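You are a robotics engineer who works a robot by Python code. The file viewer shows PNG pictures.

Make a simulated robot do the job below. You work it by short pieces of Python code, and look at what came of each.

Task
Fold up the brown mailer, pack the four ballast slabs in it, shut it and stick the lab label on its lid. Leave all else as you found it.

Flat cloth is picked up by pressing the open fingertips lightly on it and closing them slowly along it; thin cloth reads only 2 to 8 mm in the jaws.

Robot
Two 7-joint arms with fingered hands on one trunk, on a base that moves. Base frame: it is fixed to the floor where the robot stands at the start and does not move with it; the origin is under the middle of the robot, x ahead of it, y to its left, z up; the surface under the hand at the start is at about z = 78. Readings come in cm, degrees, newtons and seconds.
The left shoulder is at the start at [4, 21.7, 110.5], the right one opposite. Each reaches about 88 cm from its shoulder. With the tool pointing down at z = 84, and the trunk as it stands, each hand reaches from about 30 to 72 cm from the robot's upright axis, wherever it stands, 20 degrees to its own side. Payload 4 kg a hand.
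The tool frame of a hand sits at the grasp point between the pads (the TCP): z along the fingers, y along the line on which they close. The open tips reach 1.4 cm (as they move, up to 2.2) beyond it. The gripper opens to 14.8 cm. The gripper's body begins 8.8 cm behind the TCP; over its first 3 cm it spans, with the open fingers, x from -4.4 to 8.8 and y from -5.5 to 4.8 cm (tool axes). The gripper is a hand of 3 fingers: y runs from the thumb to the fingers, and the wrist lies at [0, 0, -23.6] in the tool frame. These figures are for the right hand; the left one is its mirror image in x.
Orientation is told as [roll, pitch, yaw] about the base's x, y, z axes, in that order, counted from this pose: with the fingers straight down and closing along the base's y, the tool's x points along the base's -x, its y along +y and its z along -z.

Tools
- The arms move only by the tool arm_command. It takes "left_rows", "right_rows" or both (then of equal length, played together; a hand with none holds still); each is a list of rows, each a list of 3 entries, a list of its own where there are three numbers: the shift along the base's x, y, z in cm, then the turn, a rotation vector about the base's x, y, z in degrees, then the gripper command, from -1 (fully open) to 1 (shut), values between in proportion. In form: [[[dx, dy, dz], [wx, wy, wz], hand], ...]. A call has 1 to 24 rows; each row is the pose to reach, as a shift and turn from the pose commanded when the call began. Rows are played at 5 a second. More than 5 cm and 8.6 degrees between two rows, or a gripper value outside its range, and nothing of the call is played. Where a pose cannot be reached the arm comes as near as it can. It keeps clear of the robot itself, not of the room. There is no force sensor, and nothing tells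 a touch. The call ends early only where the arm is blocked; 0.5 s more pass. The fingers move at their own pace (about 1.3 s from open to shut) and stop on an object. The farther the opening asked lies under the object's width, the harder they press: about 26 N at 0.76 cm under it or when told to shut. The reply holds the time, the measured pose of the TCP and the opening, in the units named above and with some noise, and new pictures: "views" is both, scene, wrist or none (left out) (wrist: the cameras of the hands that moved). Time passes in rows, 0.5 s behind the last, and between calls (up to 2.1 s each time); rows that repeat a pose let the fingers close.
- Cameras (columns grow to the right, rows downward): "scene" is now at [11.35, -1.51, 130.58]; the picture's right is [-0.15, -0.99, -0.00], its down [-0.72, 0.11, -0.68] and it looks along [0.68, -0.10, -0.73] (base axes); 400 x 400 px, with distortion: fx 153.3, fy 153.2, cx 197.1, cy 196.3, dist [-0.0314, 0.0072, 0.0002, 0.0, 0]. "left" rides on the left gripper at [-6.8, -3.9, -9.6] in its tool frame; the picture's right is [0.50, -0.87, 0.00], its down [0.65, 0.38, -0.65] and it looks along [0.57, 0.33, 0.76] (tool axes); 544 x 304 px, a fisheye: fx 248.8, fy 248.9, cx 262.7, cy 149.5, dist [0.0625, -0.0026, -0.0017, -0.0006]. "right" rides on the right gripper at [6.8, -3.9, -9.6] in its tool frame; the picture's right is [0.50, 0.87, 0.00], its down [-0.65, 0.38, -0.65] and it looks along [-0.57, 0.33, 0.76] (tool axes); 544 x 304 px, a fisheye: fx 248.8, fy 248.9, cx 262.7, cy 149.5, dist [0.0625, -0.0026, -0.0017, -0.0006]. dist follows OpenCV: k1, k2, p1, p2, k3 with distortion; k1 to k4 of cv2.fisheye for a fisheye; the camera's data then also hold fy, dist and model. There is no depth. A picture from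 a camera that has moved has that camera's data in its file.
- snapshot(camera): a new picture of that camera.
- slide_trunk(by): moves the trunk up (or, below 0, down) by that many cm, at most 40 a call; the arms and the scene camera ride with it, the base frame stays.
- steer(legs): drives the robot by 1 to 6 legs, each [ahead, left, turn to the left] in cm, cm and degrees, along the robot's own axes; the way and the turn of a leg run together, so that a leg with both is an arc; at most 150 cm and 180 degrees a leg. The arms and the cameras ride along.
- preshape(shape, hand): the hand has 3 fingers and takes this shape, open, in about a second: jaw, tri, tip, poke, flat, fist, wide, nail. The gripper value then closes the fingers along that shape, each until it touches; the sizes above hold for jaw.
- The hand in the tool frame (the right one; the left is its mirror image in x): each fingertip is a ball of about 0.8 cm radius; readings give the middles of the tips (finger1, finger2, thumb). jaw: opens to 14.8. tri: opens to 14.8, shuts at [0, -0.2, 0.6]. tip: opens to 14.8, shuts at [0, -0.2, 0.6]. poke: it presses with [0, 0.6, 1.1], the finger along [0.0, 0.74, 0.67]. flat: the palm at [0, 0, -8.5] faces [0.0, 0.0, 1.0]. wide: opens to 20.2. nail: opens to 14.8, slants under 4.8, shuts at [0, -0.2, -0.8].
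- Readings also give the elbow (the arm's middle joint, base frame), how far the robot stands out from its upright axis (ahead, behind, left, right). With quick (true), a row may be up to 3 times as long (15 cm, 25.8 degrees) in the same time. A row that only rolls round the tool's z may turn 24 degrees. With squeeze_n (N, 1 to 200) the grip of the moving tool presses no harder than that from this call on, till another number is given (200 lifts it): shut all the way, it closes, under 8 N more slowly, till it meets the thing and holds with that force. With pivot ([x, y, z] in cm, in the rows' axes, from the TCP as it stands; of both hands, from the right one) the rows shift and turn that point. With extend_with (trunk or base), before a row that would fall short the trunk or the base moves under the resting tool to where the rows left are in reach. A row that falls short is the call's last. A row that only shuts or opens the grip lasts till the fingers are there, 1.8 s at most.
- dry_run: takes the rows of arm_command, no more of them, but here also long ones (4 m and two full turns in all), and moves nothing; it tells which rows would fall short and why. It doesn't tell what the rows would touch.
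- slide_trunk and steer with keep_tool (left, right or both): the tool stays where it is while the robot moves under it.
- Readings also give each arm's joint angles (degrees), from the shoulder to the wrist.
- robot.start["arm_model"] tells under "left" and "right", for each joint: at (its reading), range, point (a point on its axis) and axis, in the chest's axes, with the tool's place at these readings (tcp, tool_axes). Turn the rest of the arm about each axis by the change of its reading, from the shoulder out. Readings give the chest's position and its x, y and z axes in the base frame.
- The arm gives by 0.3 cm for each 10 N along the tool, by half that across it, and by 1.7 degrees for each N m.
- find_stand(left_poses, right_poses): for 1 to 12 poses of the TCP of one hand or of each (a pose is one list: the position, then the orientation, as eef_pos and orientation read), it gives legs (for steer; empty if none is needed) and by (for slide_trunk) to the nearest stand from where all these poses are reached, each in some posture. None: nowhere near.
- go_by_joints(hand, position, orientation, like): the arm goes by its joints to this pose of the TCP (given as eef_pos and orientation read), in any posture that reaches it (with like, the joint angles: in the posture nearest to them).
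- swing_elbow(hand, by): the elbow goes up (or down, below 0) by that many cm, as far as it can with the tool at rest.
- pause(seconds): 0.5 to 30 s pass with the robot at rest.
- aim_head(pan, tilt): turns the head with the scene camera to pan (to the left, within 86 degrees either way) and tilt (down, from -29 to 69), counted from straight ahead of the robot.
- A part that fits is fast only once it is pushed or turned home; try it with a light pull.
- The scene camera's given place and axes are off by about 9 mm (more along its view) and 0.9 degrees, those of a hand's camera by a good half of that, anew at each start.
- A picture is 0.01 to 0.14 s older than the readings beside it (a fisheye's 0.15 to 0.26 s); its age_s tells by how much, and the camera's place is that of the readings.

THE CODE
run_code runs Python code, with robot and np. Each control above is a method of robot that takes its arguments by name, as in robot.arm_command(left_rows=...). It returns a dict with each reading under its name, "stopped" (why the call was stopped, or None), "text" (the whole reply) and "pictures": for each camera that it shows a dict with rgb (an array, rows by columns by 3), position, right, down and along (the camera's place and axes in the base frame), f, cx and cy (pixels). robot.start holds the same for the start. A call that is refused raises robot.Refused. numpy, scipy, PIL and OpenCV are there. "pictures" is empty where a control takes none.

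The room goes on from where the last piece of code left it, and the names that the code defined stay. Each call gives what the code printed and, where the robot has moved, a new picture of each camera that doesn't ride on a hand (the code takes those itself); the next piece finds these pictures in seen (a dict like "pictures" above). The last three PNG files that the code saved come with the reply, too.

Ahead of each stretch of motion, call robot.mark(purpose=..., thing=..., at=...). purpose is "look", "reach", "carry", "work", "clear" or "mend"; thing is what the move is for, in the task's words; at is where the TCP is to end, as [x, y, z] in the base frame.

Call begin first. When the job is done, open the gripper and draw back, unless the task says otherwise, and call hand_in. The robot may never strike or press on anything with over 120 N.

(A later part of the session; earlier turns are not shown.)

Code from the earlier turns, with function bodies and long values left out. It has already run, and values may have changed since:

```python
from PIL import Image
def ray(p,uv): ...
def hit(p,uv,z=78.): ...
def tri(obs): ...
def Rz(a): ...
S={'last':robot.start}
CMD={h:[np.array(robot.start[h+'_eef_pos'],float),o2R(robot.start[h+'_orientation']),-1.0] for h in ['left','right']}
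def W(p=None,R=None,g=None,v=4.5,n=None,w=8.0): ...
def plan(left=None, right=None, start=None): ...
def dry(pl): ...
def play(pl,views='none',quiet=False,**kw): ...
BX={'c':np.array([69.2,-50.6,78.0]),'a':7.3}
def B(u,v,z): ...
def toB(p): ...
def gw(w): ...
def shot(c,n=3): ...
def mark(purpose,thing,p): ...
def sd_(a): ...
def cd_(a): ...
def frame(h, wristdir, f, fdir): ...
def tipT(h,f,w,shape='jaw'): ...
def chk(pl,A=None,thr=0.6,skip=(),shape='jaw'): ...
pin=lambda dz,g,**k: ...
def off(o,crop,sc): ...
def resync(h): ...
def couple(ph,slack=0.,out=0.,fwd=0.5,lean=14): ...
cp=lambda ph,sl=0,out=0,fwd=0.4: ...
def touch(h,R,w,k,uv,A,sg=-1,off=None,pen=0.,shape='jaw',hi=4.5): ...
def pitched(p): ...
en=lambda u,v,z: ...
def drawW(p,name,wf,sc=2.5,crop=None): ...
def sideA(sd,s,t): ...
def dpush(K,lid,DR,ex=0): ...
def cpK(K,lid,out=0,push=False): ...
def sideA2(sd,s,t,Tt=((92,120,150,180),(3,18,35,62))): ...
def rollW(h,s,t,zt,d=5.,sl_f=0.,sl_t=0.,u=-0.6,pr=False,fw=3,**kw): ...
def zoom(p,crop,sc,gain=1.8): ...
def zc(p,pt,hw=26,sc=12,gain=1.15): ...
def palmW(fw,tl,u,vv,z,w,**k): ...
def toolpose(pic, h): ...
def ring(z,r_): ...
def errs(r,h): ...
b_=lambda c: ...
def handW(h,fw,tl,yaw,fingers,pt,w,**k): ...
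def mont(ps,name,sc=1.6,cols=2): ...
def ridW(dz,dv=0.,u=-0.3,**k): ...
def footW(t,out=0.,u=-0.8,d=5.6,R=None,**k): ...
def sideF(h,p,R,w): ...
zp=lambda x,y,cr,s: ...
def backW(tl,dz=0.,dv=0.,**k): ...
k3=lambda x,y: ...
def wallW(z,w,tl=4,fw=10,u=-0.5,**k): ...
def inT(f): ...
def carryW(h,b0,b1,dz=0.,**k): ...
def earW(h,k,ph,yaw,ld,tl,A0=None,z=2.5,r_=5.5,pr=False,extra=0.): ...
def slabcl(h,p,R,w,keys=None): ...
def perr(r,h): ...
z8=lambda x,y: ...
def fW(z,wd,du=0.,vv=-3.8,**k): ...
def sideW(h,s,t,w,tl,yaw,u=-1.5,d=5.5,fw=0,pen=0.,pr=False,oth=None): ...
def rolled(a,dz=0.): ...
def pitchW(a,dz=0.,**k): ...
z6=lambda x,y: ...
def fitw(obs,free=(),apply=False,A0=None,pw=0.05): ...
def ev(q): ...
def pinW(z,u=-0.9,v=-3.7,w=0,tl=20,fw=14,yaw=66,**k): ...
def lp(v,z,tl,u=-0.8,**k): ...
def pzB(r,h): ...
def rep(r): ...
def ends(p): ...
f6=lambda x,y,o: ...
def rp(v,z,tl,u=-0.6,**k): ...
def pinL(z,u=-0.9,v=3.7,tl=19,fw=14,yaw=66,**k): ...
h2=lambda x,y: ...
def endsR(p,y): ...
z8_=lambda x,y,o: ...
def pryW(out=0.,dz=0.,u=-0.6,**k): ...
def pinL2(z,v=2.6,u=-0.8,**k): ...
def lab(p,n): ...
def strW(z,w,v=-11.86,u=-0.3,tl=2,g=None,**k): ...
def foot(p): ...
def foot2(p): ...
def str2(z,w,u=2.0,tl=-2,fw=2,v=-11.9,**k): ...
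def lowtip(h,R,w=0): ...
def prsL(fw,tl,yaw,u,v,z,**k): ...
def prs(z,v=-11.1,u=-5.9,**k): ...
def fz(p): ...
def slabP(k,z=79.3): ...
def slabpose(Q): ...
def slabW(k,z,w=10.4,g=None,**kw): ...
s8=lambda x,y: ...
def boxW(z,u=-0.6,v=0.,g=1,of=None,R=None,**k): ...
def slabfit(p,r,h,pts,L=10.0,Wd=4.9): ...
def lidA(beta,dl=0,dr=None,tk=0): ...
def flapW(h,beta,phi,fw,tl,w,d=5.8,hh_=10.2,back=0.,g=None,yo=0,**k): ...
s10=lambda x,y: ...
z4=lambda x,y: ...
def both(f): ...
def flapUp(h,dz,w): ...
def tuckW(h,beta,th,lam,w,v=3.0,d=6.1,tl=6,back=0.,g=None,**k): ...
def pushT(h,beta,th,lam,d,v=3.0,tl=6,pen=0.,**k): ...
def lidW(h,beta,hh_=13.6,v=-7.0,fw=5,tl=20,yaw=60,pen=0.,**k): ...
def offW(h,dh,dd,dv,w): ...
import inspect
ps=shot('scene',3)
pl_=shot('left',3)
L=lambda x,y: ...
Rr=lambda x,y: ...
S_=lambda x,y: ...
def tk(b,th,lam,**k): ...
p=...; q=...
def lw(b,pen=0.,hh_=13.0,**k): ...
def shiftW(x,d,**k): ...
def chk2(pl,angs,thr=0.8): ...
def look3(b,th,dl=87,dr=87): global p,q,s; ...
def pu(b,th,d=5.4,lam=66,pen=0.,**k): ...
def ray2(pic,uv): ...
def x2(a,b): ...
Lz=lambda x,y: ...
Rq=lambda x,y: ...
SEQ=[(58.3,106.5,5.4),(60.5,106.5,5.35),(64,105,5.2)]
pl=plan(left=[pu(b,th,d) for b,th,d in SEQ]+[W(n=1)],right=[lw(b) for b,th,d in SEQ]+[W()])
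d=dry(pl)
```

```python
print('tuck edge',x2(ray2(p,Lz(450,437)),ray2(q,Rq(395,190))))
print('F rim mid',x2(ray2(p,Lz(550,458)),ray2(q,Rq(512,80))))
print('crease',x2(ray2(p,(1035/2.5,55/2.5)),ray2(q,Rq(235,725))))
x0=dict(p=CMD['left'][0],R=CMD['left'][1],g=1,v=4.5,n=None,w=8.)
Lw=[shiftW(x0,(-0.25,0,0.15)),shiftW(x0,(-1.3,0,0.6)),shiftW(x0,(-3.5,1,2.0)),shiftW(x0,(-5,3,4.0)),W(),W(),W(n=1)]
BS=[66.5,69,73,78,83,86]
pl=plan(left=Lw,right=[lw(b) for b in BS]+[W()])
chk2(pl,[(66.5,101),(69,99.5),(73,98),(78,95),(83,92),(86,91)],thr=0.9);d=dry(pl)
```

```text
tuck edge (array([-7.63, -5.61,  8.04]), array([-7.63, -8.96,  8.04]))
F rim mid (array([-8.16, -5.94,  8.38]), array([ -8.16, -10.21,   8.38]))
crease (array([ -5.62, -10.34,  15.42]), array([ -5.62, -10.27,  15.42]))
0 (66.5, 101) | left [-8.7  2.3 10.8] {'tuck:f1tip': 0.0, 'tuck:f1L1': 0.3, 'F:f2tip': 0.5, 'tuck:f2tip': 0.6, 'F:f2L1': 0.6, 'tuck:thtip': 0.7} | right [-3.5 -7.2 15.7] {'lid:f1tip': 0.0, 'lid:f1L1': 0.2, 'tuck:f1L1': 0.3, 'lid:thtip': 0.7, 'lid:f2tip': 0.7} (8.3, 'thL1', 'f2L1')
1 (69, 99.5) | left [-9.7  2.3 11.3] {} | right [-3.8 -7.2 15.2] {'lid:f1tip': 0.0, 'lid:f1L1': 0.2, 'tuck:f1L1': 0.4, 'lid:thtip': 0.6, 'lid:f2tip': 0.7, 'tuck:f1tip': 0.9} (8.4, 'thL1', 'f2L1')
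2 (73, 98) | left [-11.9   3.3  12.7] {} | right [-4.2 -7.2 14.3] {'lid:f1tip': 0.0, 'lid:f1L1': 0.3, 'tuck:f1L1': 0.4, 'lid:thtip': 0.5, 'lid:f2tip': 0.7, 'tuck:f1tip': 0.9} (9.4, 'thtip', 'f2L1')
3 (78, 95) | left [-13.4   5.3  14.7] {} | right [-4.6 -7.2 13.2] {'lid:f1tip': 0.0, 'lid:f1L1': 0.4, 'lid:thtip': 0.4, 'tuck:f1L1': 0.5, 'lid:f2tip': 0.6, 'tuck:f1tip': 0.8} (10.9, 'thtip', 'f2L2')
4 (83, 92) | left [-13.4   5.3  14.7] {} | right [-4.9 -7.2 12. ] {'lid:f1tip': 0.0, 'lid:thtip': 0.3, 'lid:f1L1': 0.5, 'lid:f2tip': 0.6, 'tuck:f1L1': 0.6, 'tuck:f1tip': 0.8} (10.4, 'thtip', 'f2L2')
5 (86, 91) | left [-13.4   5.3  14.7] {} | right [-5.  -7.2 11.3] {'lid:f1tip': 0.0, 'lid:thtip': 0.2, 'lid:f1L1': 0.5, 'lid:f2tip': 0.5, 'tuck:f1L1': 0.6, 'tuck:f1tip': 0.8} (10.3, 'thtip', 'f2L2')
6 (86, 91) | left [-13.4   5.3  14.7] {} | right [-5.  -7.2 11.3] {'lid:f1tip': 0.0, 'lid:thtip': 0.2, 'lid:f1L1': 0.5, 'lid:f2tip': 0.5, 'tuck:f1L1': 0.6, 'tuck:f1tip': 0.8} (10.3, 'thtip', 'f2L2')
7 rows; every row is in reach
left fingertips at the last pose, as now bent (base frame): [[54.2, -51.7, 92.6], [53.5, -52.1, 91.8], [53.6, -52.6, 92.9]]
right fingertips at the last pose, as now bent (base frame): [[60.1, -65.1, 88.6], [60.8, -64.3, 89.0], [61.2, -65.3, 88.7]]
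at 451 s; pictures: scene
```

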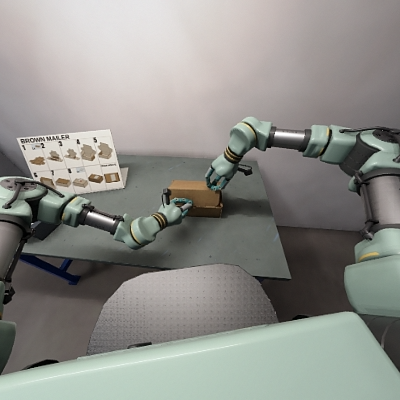

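```python
pl=plan(left=[shiftW(x0,(-0.15,0,0.05)),shiftW(x0,(-0.7,0,0.3)),shiftW(x0,(-2.2,0,1.0)),shiftW(x0,(-3.5,0.6,1.8)),W(n=1)],right=[lw(b) for b in (66.5,69.5,73,77)]+[W()])
mark('work','mailer lid',pl['right'][-1][0]);r=play(pl);look3(77,96,88,88)
```

```text
t 452.6 stopped None
  left [ 54.73 -54.24  90.36] [-61.5, -43.6, 31.5] w 0.01 err [ 0.08  0.09 -0.12] 0.5 ('J', [87.4, 29.0, -125.5, 131.1, 1.3, -70.9, -99.7], 'elb', [39.89, -16.23, 111.58])
  right [ 61.22 -65.11  91.59] [5.6, -20.1, 54.4] w 0.0 err [ 0.11 -0.03  0.17] 0.4 ('J', [95.9, 41.7, -100.8, 102.8, -105.7, 72.3, 80.0], 'elb', [43.83, -97.13, 117.66])
at 453 s; pictures: scene, l.png, r.png, s.png
```

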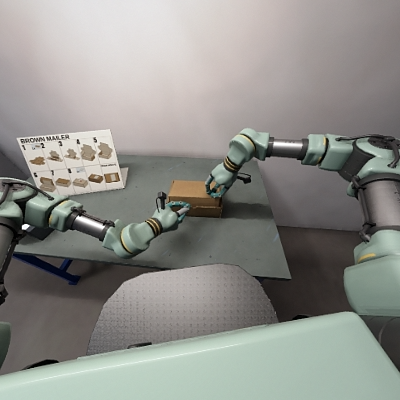

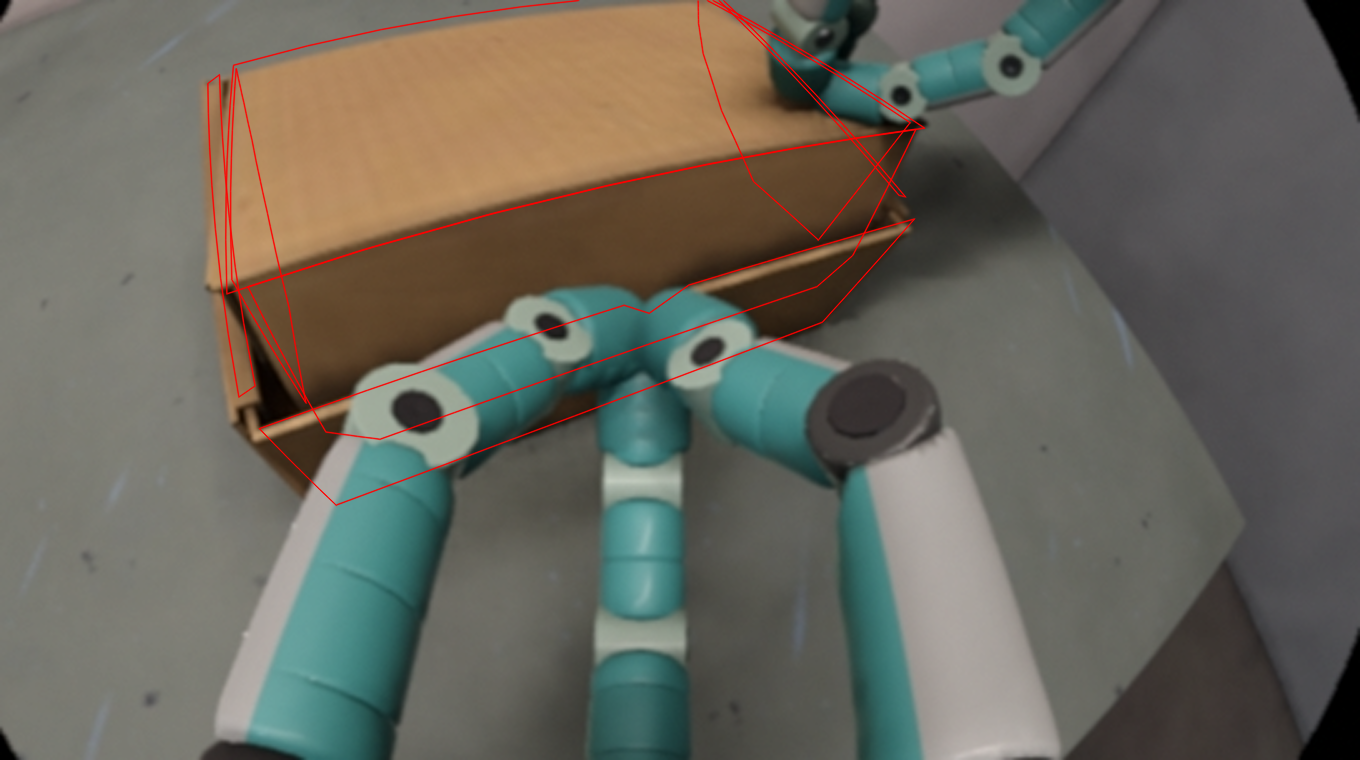

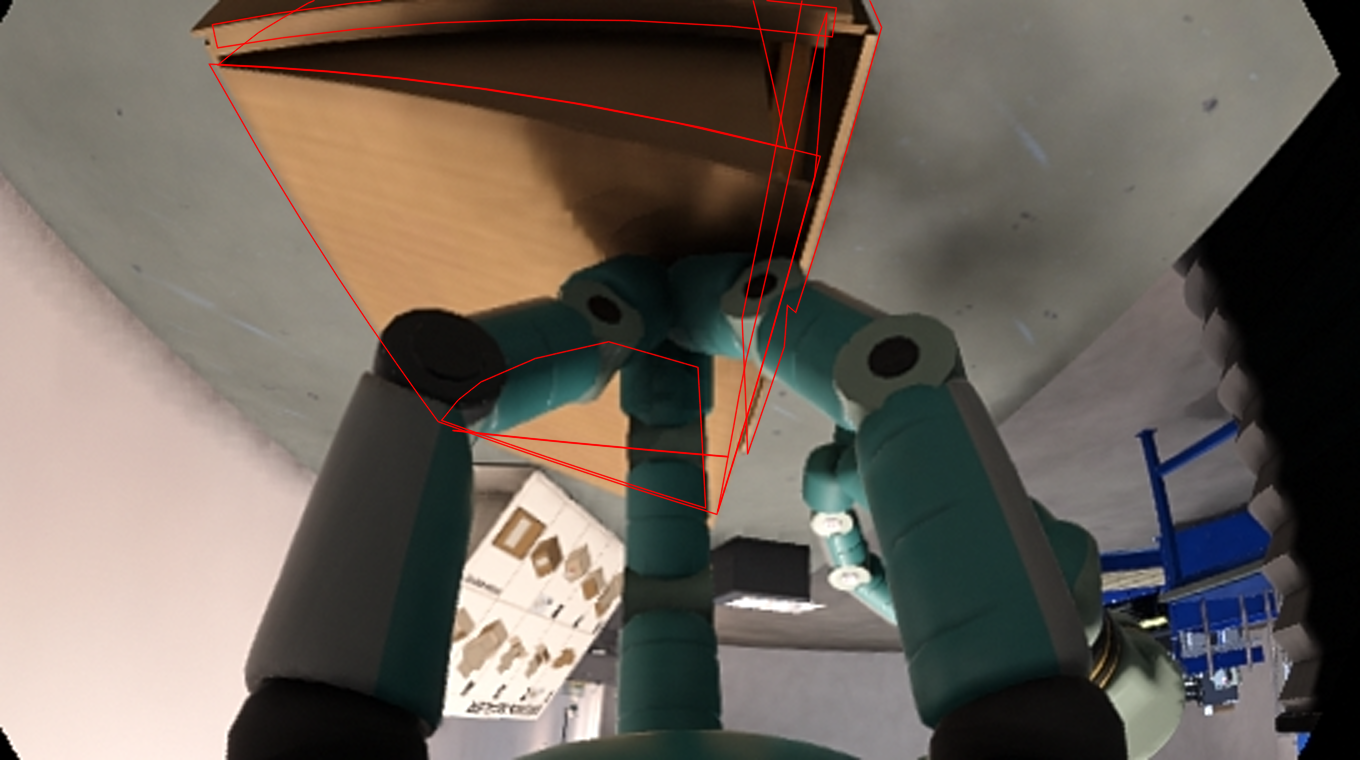

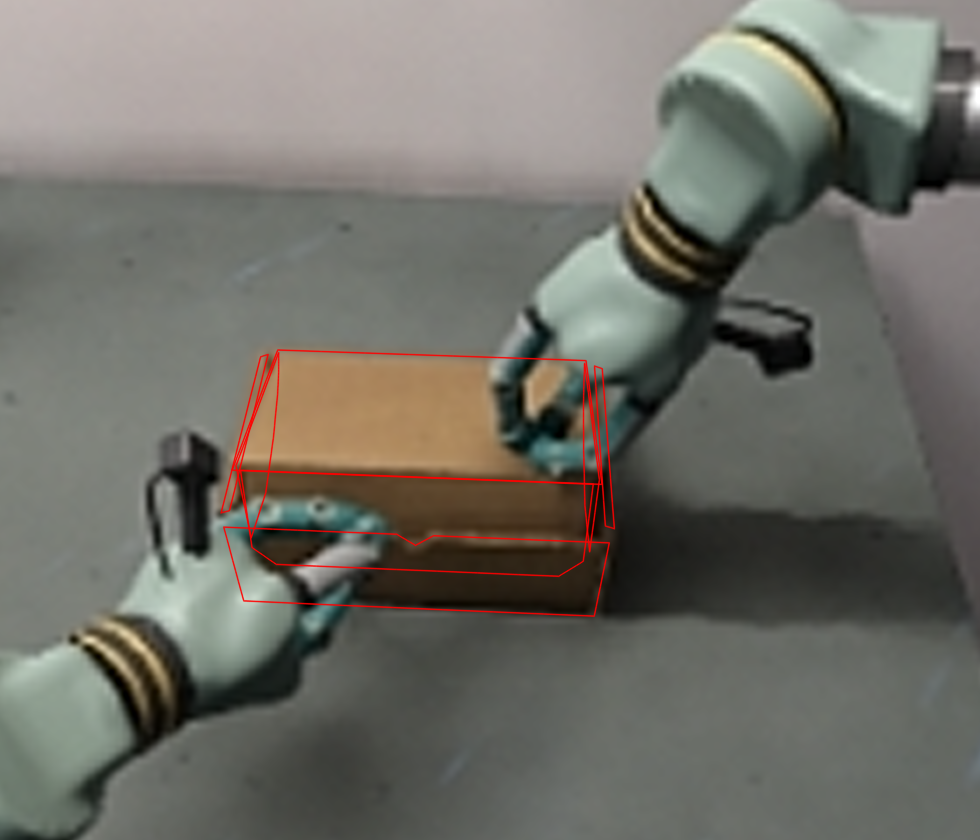

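```python
x1=dict(p=CMD['left'][0],R=CMD['left'][1],g=1,v=4.5,n=None,w=8.)
pl=plan(left=[shiftW(x1,(-0.8,0.6,0.3)),shiftW(x1,(-1.6,1.4,0.6)),shiftW(x1,(-2.4,2.2,0.9)),shiftW(x1,(-3,3,1.0)),W(),W(n=1)],right=[lw(b) for b in (81.5,85.5,88.5,90.5,91.5)]+[W()])
d=dry(pl)
if 'every row' in d['text']:
    mark('work','mailer lid',pl['right'][-1][0]);r=play(pl);look3(91,88,88,88)
```

```text
6 rows; every row is in reach
left fingertips at the last pose, as now bent (base frame): [[52.9, -51.0, 91.4], [52.1, -51.3, 90.6], [52.2, -51.8, 91.7]]
right fingertips at the last pose, as now bent (base frame): [[60.0, -65.1, 87.3], [60.6, -64.3, 87.7], [61.1, -65.3, 87.4]]
t 454.0 stopped None
  left [ 52.06 -51.02  91.39] [-61.5, -43.7, 31.6] w 0.01 err [ 0.12  0.04 -0.09] 0.5 ('J', [88.2, 35.4, -127.6, 137.9, -1.0, -71.9, -101.0], 'elb', [37.55, -12.93, 112.37])
  right [ 60.44 -65.12  88.03] [5.7, -20.0, 54.5] w 0.0 err [-0.03 -0.1   0.01] 0.2 ('J', [91.9, 41.8, -101.6, 103.8, -109.0, 69.0, 82.7], 'elb', [43.64, -97.26, 115.39])
at 454 s; pictures: scene, l.png, r.png, s.png
```

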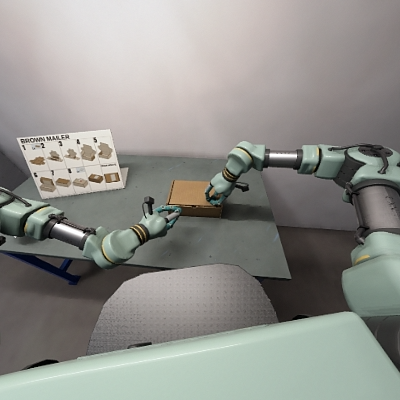

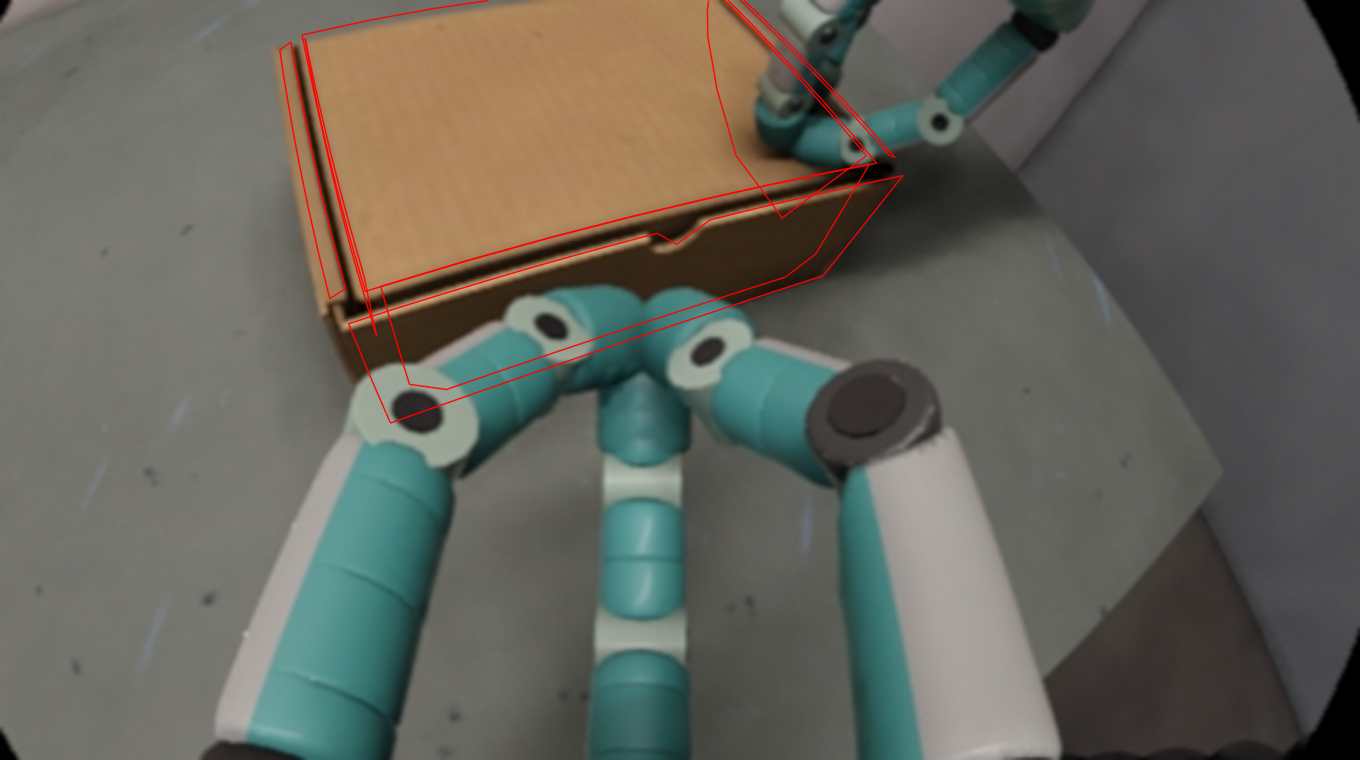

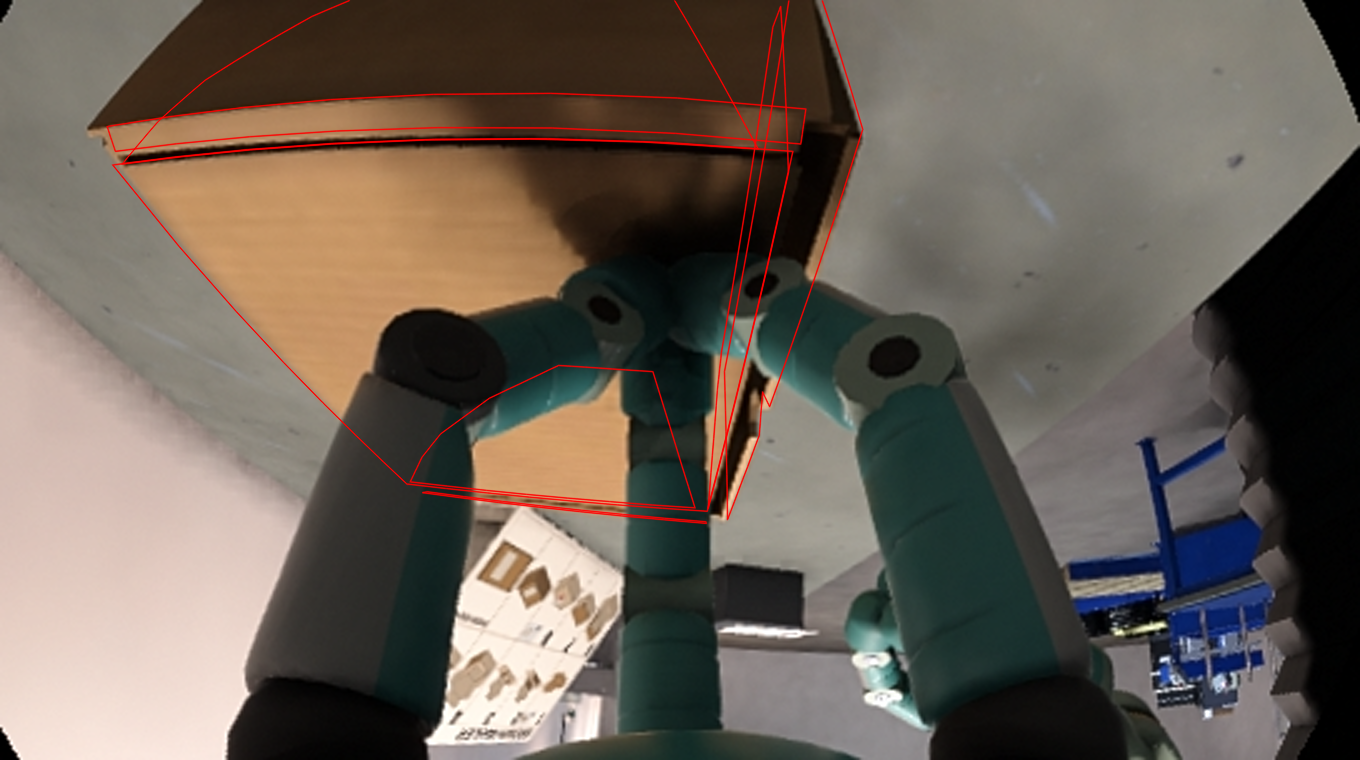

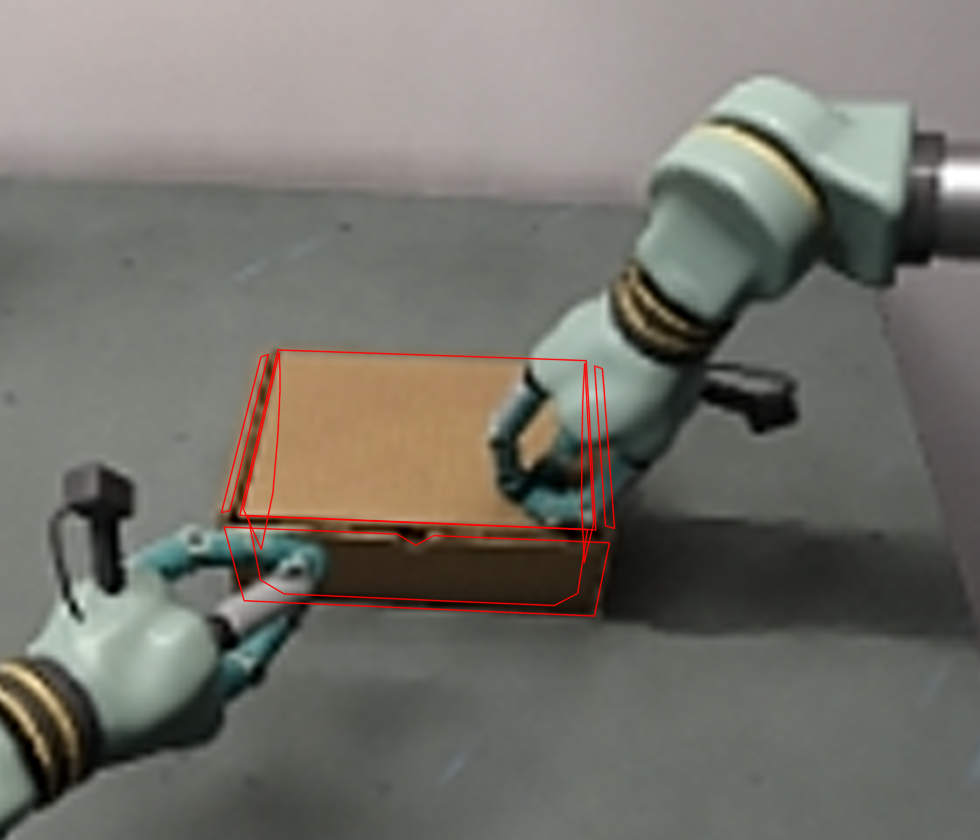

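```python
x2_=dict(p=CMD['right'][0],R=CMD['right'][1],g=1,v=4.5,n=None,w=8.)
pl=plan(right=[shiftW(x2_,(0,0,0.6)),shiftW(x2_,(0.3,0,2.0)),shiftW(x2_,(1.2,-0.5,4.5)),shiftW(x2_,(2.5,-1,7.0)),W(n=1)])
mark('clear','mailer lid',pl['right'][-1][0]);r=play(pl);look3(90,89,88,88)
```

```text
t 455.5 stopped None
  left [ 52.08 -51.02  91.36] [-61.6, -43.6, 31.7] w 0.01 err [ 0.14  0.04 -0.12] 0.5 ('J', [88.2, 35.4, -127.6, 137.9, -1.0, -71.9, -101.0], 'elb', [37.55, -12.93, 112.37])
  right [ 62.91 -66.34  94.83] [5.7, -20.0, 54.5] w 0.0 err [ 0.05 -0.09 -0.19] 0.2 ('J', [98.7, 41.8, -99.3, 98.5, -102.2, 76.8, 73.4], 'elb', [43.91, -97.11, 118.84])
at 456 s; pictures: scene, l.png, r.png, s.png
```

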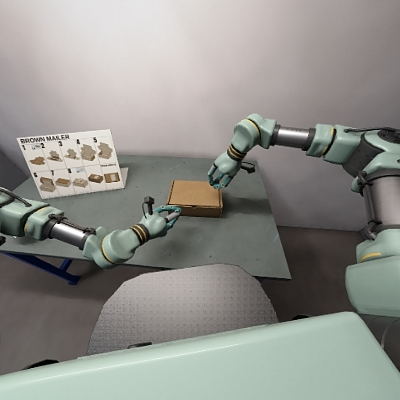

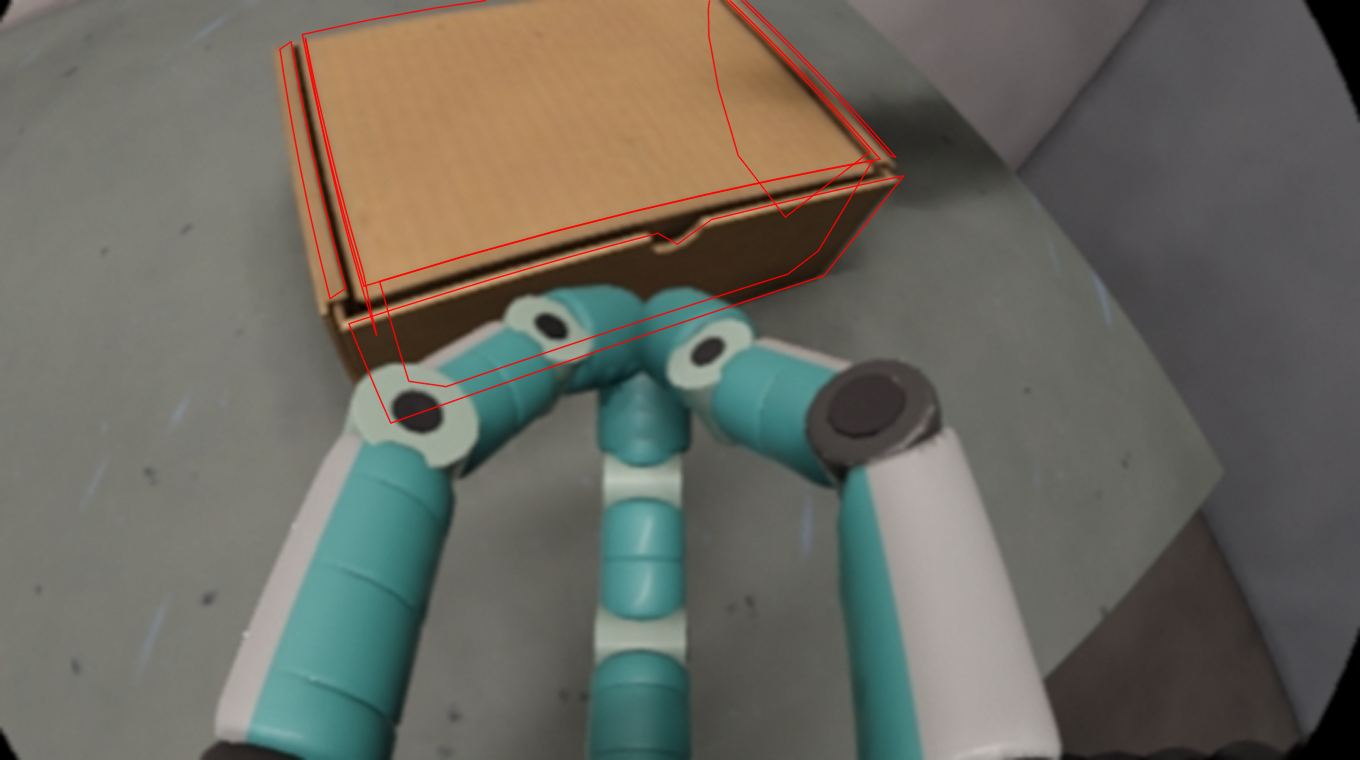

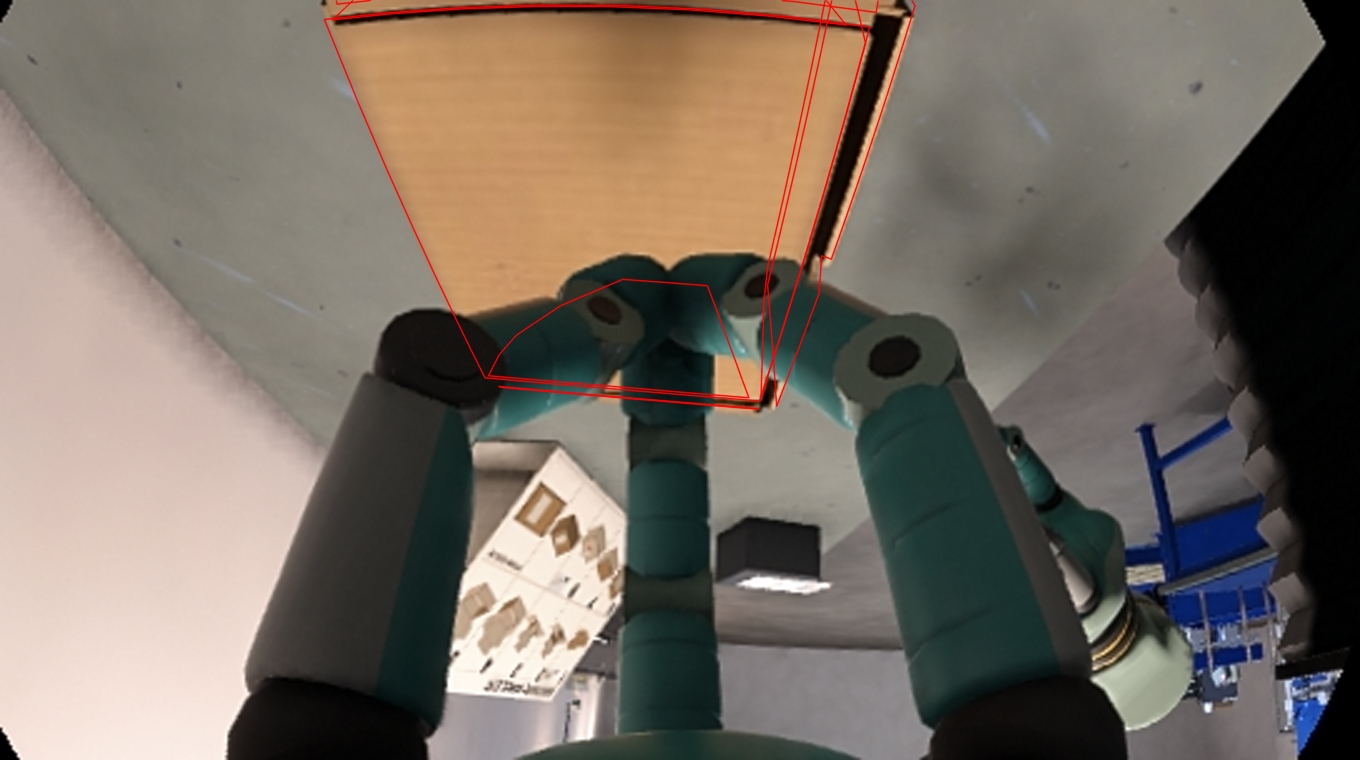

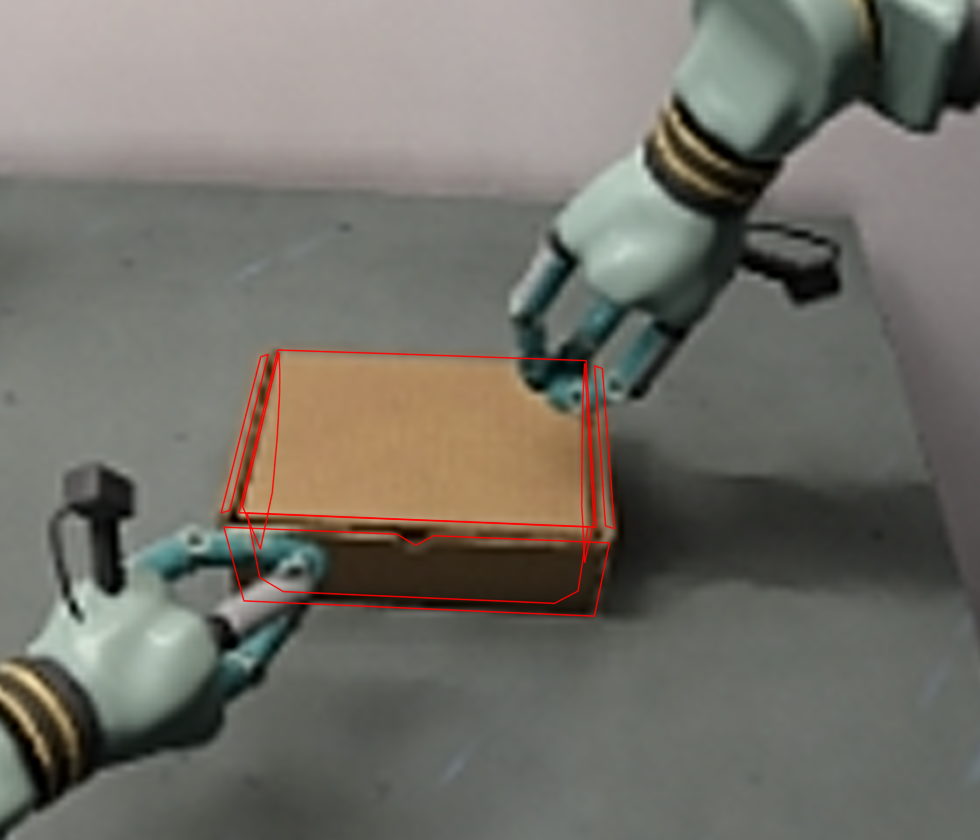

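```python
LID_L0,LID_R0=p,q
s=shot('scene',5);q=shot('right',5)
Image.fromarray(zoom(s,(0,190,75,250),14,1.6)).save('s.png')
Image.fromarray(zoom(q,(275,195,345,250),14,1.6)).save('r.png')
Image.fromarray(zoom(pl_,(0,155,70,250),11,1.6)).save('l.png')
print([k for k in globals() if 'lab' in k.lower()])
import os;print(sorted(os.listdir('.'))[:200])
```

```text
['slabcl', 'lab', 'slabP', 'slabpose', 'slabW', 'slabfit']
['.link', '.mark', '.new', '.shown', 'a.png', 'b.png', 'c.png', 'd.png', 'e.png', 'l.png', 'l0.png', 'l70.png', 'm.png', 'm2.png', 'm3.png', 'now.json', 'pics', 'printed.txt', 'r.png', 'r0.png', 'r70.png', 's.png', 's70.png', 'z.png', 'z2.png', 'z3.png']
at 456 s; pictures: s.png, r.png, l.png
```

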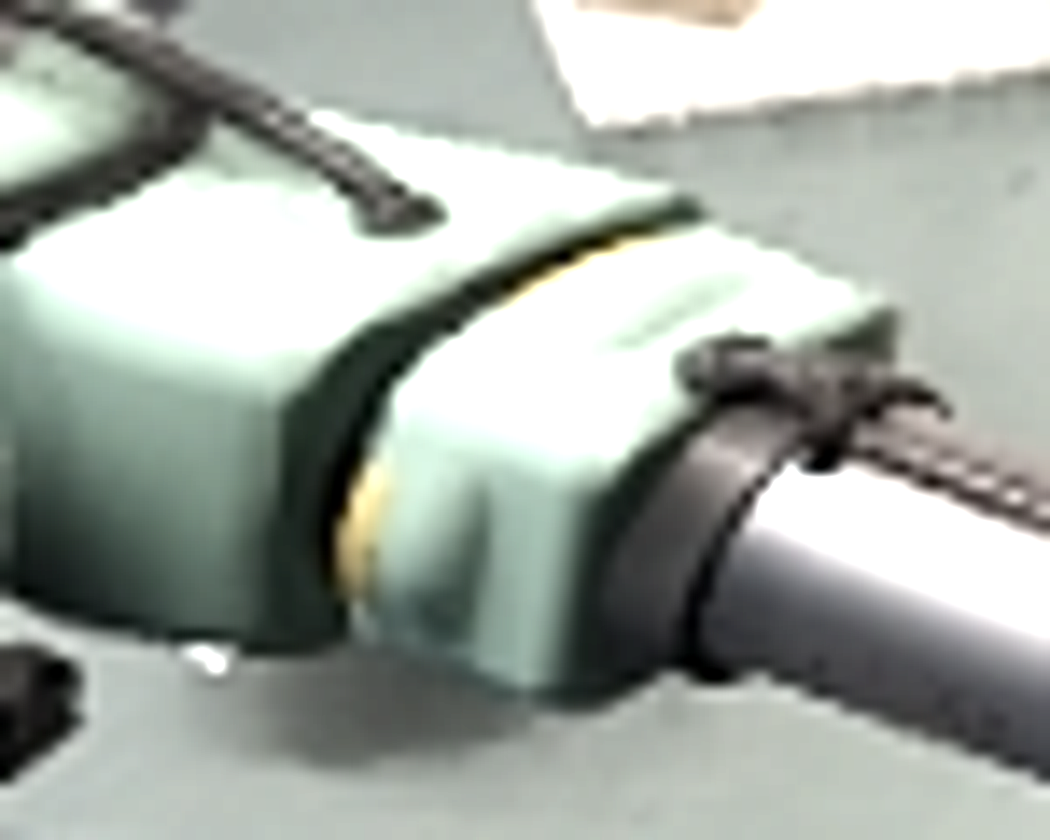

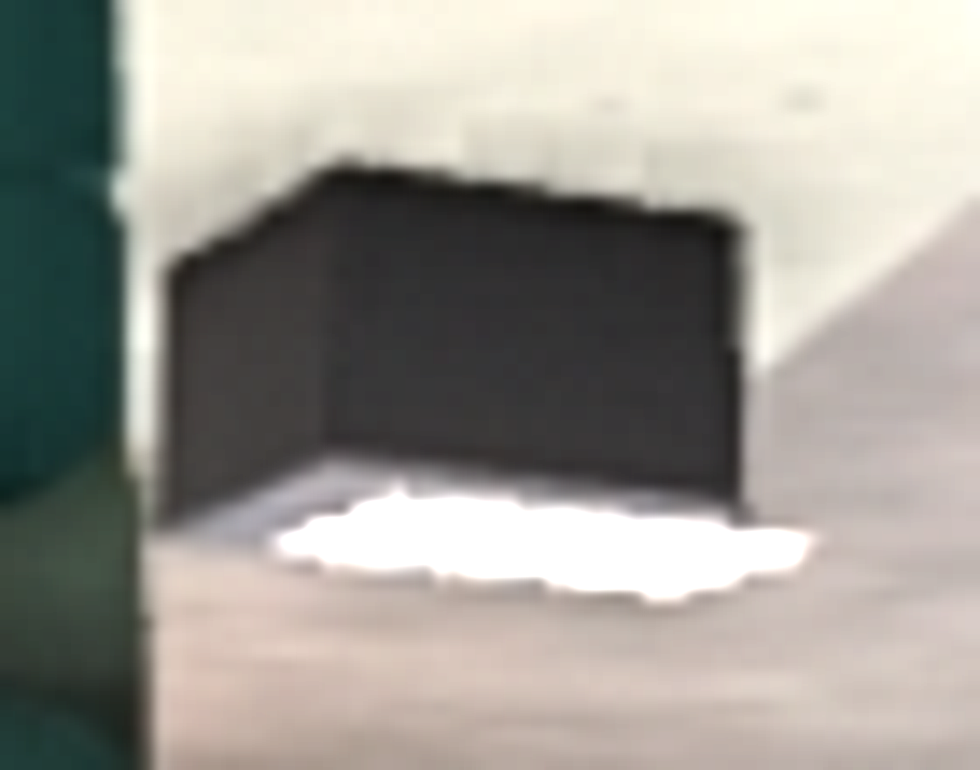

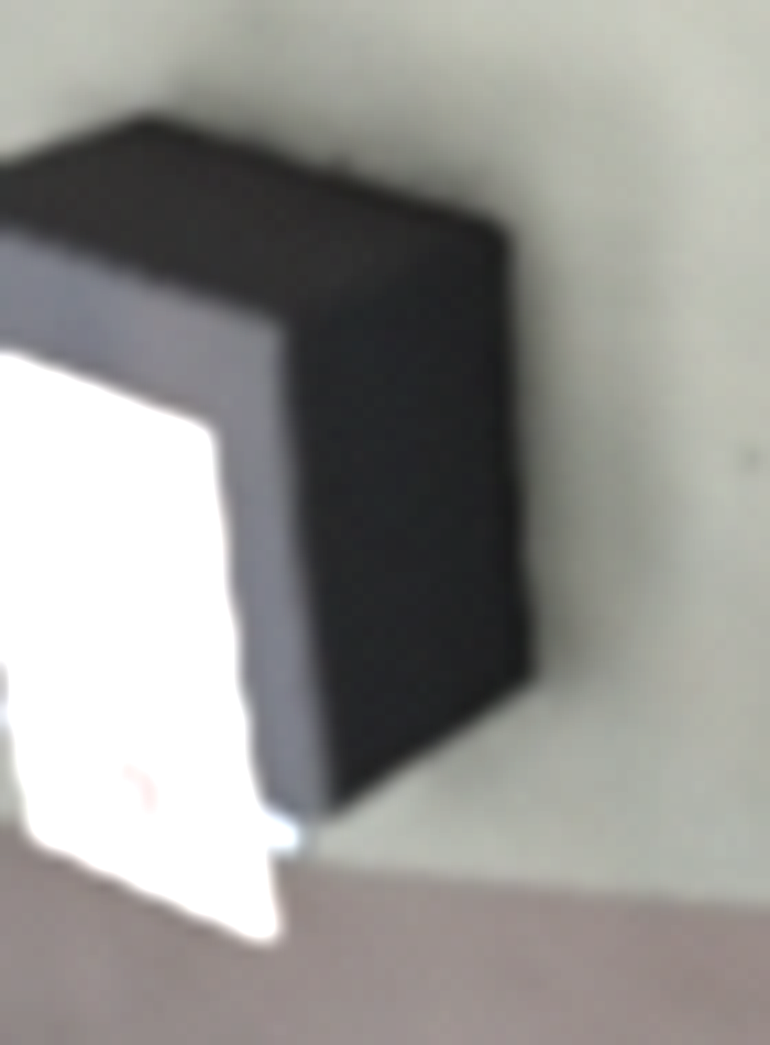

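```python
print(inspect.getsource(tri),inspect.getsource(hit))
Lq=lambda x,y:(x/11-.5,155+y/11-.5);Rq=lambda x,y:(275+x/14-.5,195+y/14-.5)
for nm,a,b in [('lab farR',(215,428),(395,492)),('lab nearR',(275,945),(815,540)),('lab nearL',(28,840),(665,602)),('top farR',(283,322),(325,462)),('top frontR',(330,818),(742,500)),('bot farR',(508,228),(335,162)),('bot frontR',(535,682),(742,215))]:
    print(nm,tri([(pl_,Lq(*a)),(q,Rq(*b))]))
Image.fromarray(zoom(ps,(0,190,75,250),14,1.1)).save('s.png')
Image.fromarray(zoom(pl_,(0,155,70,250),11,1.0)).save('l.png')
```

```text
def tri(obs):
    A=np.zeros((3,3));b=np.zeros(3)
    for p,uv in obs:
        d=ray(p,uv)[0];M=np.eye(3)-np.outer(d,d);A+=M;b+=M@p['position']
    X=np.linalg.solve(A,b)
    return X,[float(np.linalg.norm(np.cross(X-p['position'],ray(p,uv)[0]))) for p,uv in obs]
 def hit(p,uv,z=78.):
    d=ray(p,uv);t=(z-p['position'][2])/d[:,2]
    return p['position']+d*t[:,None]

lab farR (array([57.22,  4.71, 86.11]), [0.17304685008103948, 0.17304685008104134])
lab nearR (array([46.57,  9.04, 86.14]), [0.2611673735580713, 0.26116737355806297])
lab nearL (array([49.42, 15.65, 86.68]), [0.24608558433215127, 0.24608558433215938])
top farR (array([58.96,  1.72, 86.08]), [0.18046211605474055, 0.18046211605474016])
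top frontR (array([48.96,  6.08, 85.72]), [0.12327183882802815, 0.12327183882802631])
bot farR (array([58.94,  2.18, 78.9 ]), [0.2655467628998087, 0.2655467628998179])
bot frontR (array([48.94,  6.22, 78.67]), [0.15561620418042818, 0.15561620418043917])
at 456 s; pictures: s.png, l.png
```

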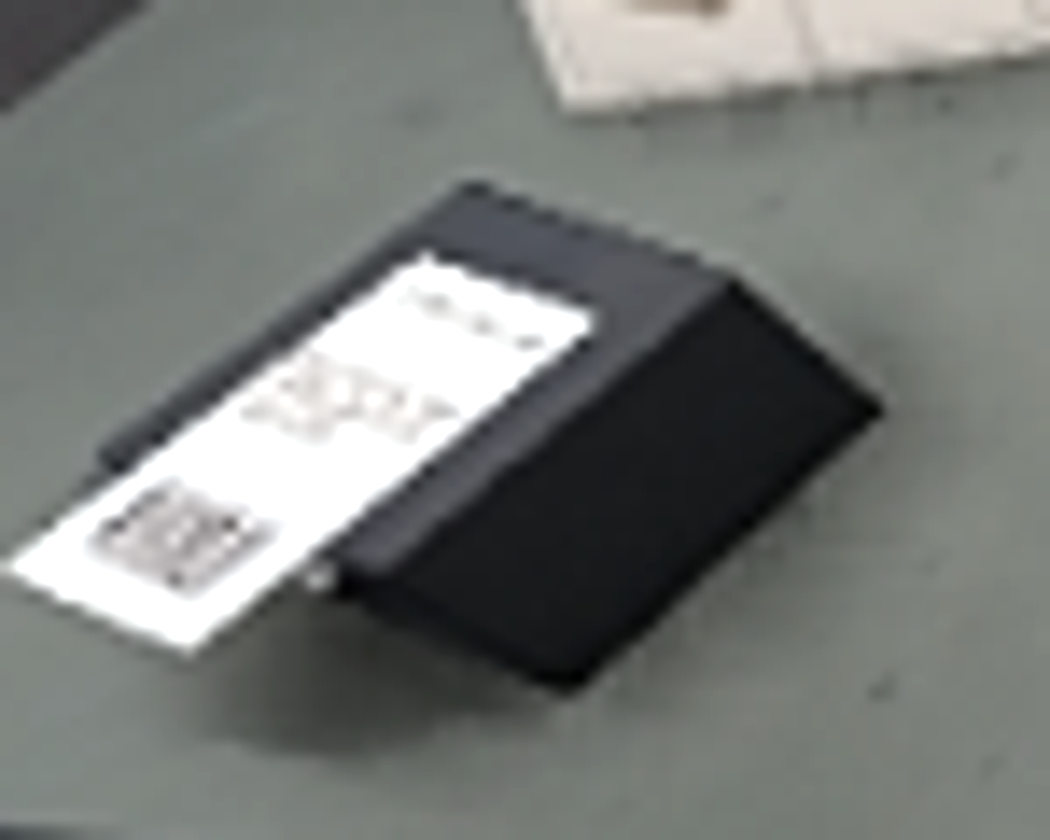

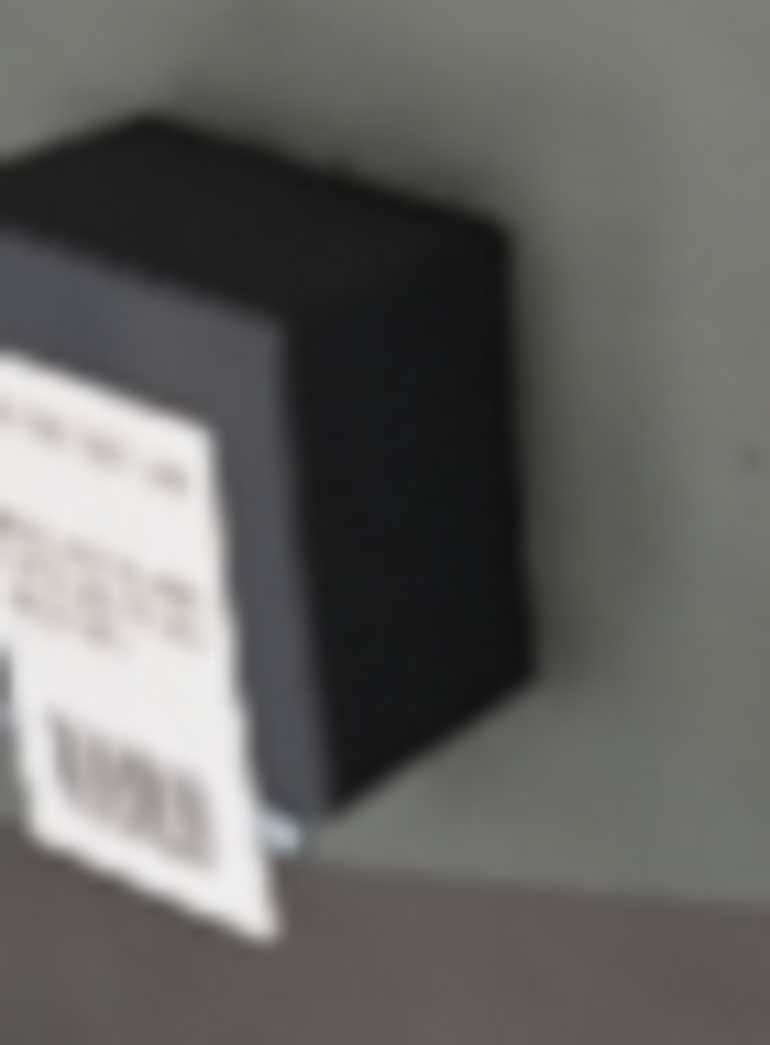

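```python
LB=dict(c=np.array([47.8,12.5,86.2]),a=-22.0)
def pinW(pt,head,pitch,w,g=None,f='f2',**k):
    hd=head-BX['a'];dr=np.array([cd_(pitch)*cd_(hd),cd_(pitch)*sd_(hd),-sd_(pitch)])
    R=frame('left',-dr,f,[0,0,-1.]);o=[x for x in ('f1','f2','th') if x!=f]
    of=(tipT('left',f,w)+(tipT('left',o[0],w)+tipT('left',o[1],w))/2)/2
    return W(np.array(pt,float)-R@of,R,gw(w) if g is None else g,**k)
def lp(al,side=0,dz=0): return LB['c']+Rz(LB['a'])@np.array([al,side,dz])
for head in (-20,-10,0):
  for pit in (8,):
    go=[pinW((55,-33,96),-28,18,1.5),pinW((52,-10,97),(head-28)/2,16,3),pinW(lp(-5.5,-3,6),head,14,3.5),pinW(lp(-4,0,0.5),head,pit,3.5),pinW(lp(1.2),head,pit,3.5)]
    print(head,pit);pl=plan(left=go);d=dry(pl)
    back=[pinW(lp(-1,0,9),head,12,0.2),pinW((52,-12,99),head+5,18,0.2),pinW((57,-40,97),head+12,22,0.2),pinW(B(-4,-2.3,14),head+16.6,25,0.2),pinW(B(-4,-2.3,11),head+16.6,25,0.2)]
    pl=plan(left=go+back);d=dry(pl)
```

```text
-20 8
21 rows; every row is in reach
left fingertips at the last pose, as now bent (base frame): [[49.3, 12.5, 87.1], [48.9, 12.1, 86.1], [48.8, 11.5, 87.1]]
42 rows; left hand would fall short: row 11, 12, 19, 20, 21, 22, 23, 24 (row 11: joint 7 at its end (1 is at the shoulder); short by 3.9 cm and 4.0 degrees; another posture of the arm reaches the last pose; with extend_with the robot looks for a place from which the rows are in reach)
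left fingertips at the last pose, as now bent (base frame): [[62.4, -59.7, 89.4], [61.9, -60.2, 88.6], [62.3, -60.8, 89.5]]
-10 8
21 rows; left hand would fall short: row 19, 20, 21 (row 19: joint 1, 3 at its end (1 is at the shoulder); short by 0.5 cm and 0.0 degrees; another posture of the arm reaches the last pose; with extend_with the robot looks for a place from which the rows are in reach)
left fingertips at the last pose, as now bent (base frame): [[49.2, 12.6, 87.1], [48.9, 12.1, 86.1], [49.0, 11.5, 87.1]]
42 rows; left hand would fall short: row 11, 12, 13, 17, 18, 19, 20, 21, 22, 23, 24 (row 11: joint 1, 3 at its end (1 is at the shoulder); short by 0.5 cm and 0.0 degrees; another posture of the arm reaches the last pose; with extend_with the robot looks for a place from which the rows are in reach)
left fingertips at the last pose, as now bent (base frame): [[62.3, -59.6, 89.4], [61.9, -60.2, 88.6], [62.4, -60.8, 89.5]]
0 8
21 rows; left hand would fall short: row 21 (row 21: joint 1, 3 at its end (1 is at the shoulder); short by 1.2 cm and 0.0 degrees; another posture of the arm reaches the last pose; with extend_with the robot looks for a place from which the rows are in reach)
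left fingertips at the last pose, as now bent (base frame): [[49.2, 12.6, 87.1], [48.9, 12.1, 86.1], [49.1, 11.5, 87.1]]
42 rows; left hand would fall short: row 12, 16, 17, 18, 19, 20, 21, 22, 23, 24 (row 12: joint 1, 3 at its end (1 is at the shoulder); short by 1.2 cm and 0.0 degrees; another posture of the arm reaches the last pose; with extend_with the robot looks for a place from which the rows are in reach)
left fingertips at the last pose, as now bent (base frame): [[62.2, -59.6, 89.4], [61.9, -60.3, 88.6], [62.5, -60.7, 89.5]]
at 456 s; pictures: scene
```

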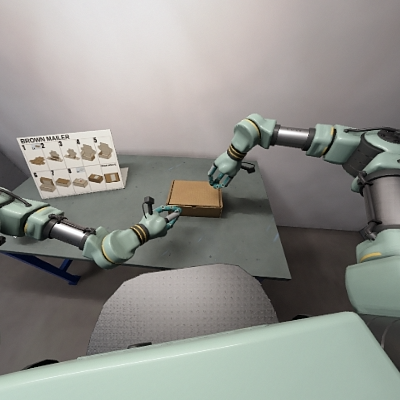

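```python
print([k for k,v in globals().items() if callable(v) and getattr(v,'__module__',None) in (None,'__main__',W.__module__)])
r=S['last'];print({k:r[k] for k in r if 'chest' in k or 'joint' in k})
```

```text
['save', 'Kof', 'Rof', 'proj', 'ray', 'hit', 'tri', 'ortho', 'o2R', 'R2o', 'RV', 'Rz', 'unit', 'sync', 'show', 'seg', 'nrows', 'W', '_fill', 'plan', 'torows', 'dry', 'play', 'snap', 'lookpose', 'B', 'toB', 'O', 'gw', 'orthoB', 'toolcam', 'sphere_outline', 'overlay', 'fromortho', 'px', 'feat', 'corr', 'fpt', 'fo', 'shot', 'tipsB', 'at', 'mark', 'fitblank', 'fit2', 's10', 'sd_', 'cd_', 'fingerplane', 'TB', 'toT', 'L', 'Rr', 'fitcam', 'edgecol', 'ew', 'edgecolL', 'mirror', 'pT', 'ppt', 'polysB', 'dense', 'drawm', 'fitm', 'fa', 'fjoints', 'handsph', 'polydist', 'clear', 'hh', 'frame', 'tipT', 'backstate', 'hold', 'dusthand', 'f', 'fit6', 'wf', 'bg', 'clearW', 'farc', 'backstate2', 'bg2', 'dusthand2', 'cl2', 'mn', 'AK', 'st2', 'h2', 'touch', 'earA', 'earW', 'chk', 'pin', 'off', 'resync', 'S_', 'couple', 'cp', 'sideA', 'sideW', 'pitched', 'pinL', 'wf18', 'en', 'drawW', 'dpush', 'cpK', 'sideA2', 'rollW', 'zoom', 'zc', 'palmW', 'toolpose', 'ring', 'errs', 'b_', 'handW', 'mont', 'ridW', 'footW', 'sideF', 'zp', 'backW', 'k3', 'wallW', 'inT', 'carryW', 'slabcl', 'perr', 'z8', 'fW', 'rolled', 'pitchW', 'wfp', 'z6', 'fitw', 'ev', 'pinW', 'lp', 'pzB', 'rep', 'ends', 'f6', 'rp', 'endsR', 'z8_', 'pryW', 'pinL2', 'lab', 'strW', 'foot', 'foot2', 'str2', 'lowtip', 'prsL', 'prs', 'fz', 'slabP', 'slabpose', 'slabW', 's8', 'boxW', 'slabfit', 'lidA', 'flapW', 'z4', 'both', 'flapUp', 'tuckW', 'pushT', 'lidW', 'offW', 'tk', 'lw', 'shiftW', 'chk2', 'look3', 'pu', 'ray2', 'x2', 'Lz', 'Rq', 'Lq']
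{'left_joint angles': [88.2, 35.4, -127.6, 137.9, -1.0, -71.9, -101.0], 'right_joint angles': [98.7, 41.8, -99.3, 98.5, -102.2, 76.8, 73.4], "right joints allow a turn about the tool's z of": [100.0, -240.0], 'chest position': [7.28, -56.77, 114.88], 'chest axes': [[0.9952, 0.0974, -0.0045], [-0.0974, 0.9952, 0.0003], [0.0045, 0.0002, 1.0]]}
at 456 s; pictures: none, as the robot has not moved
```

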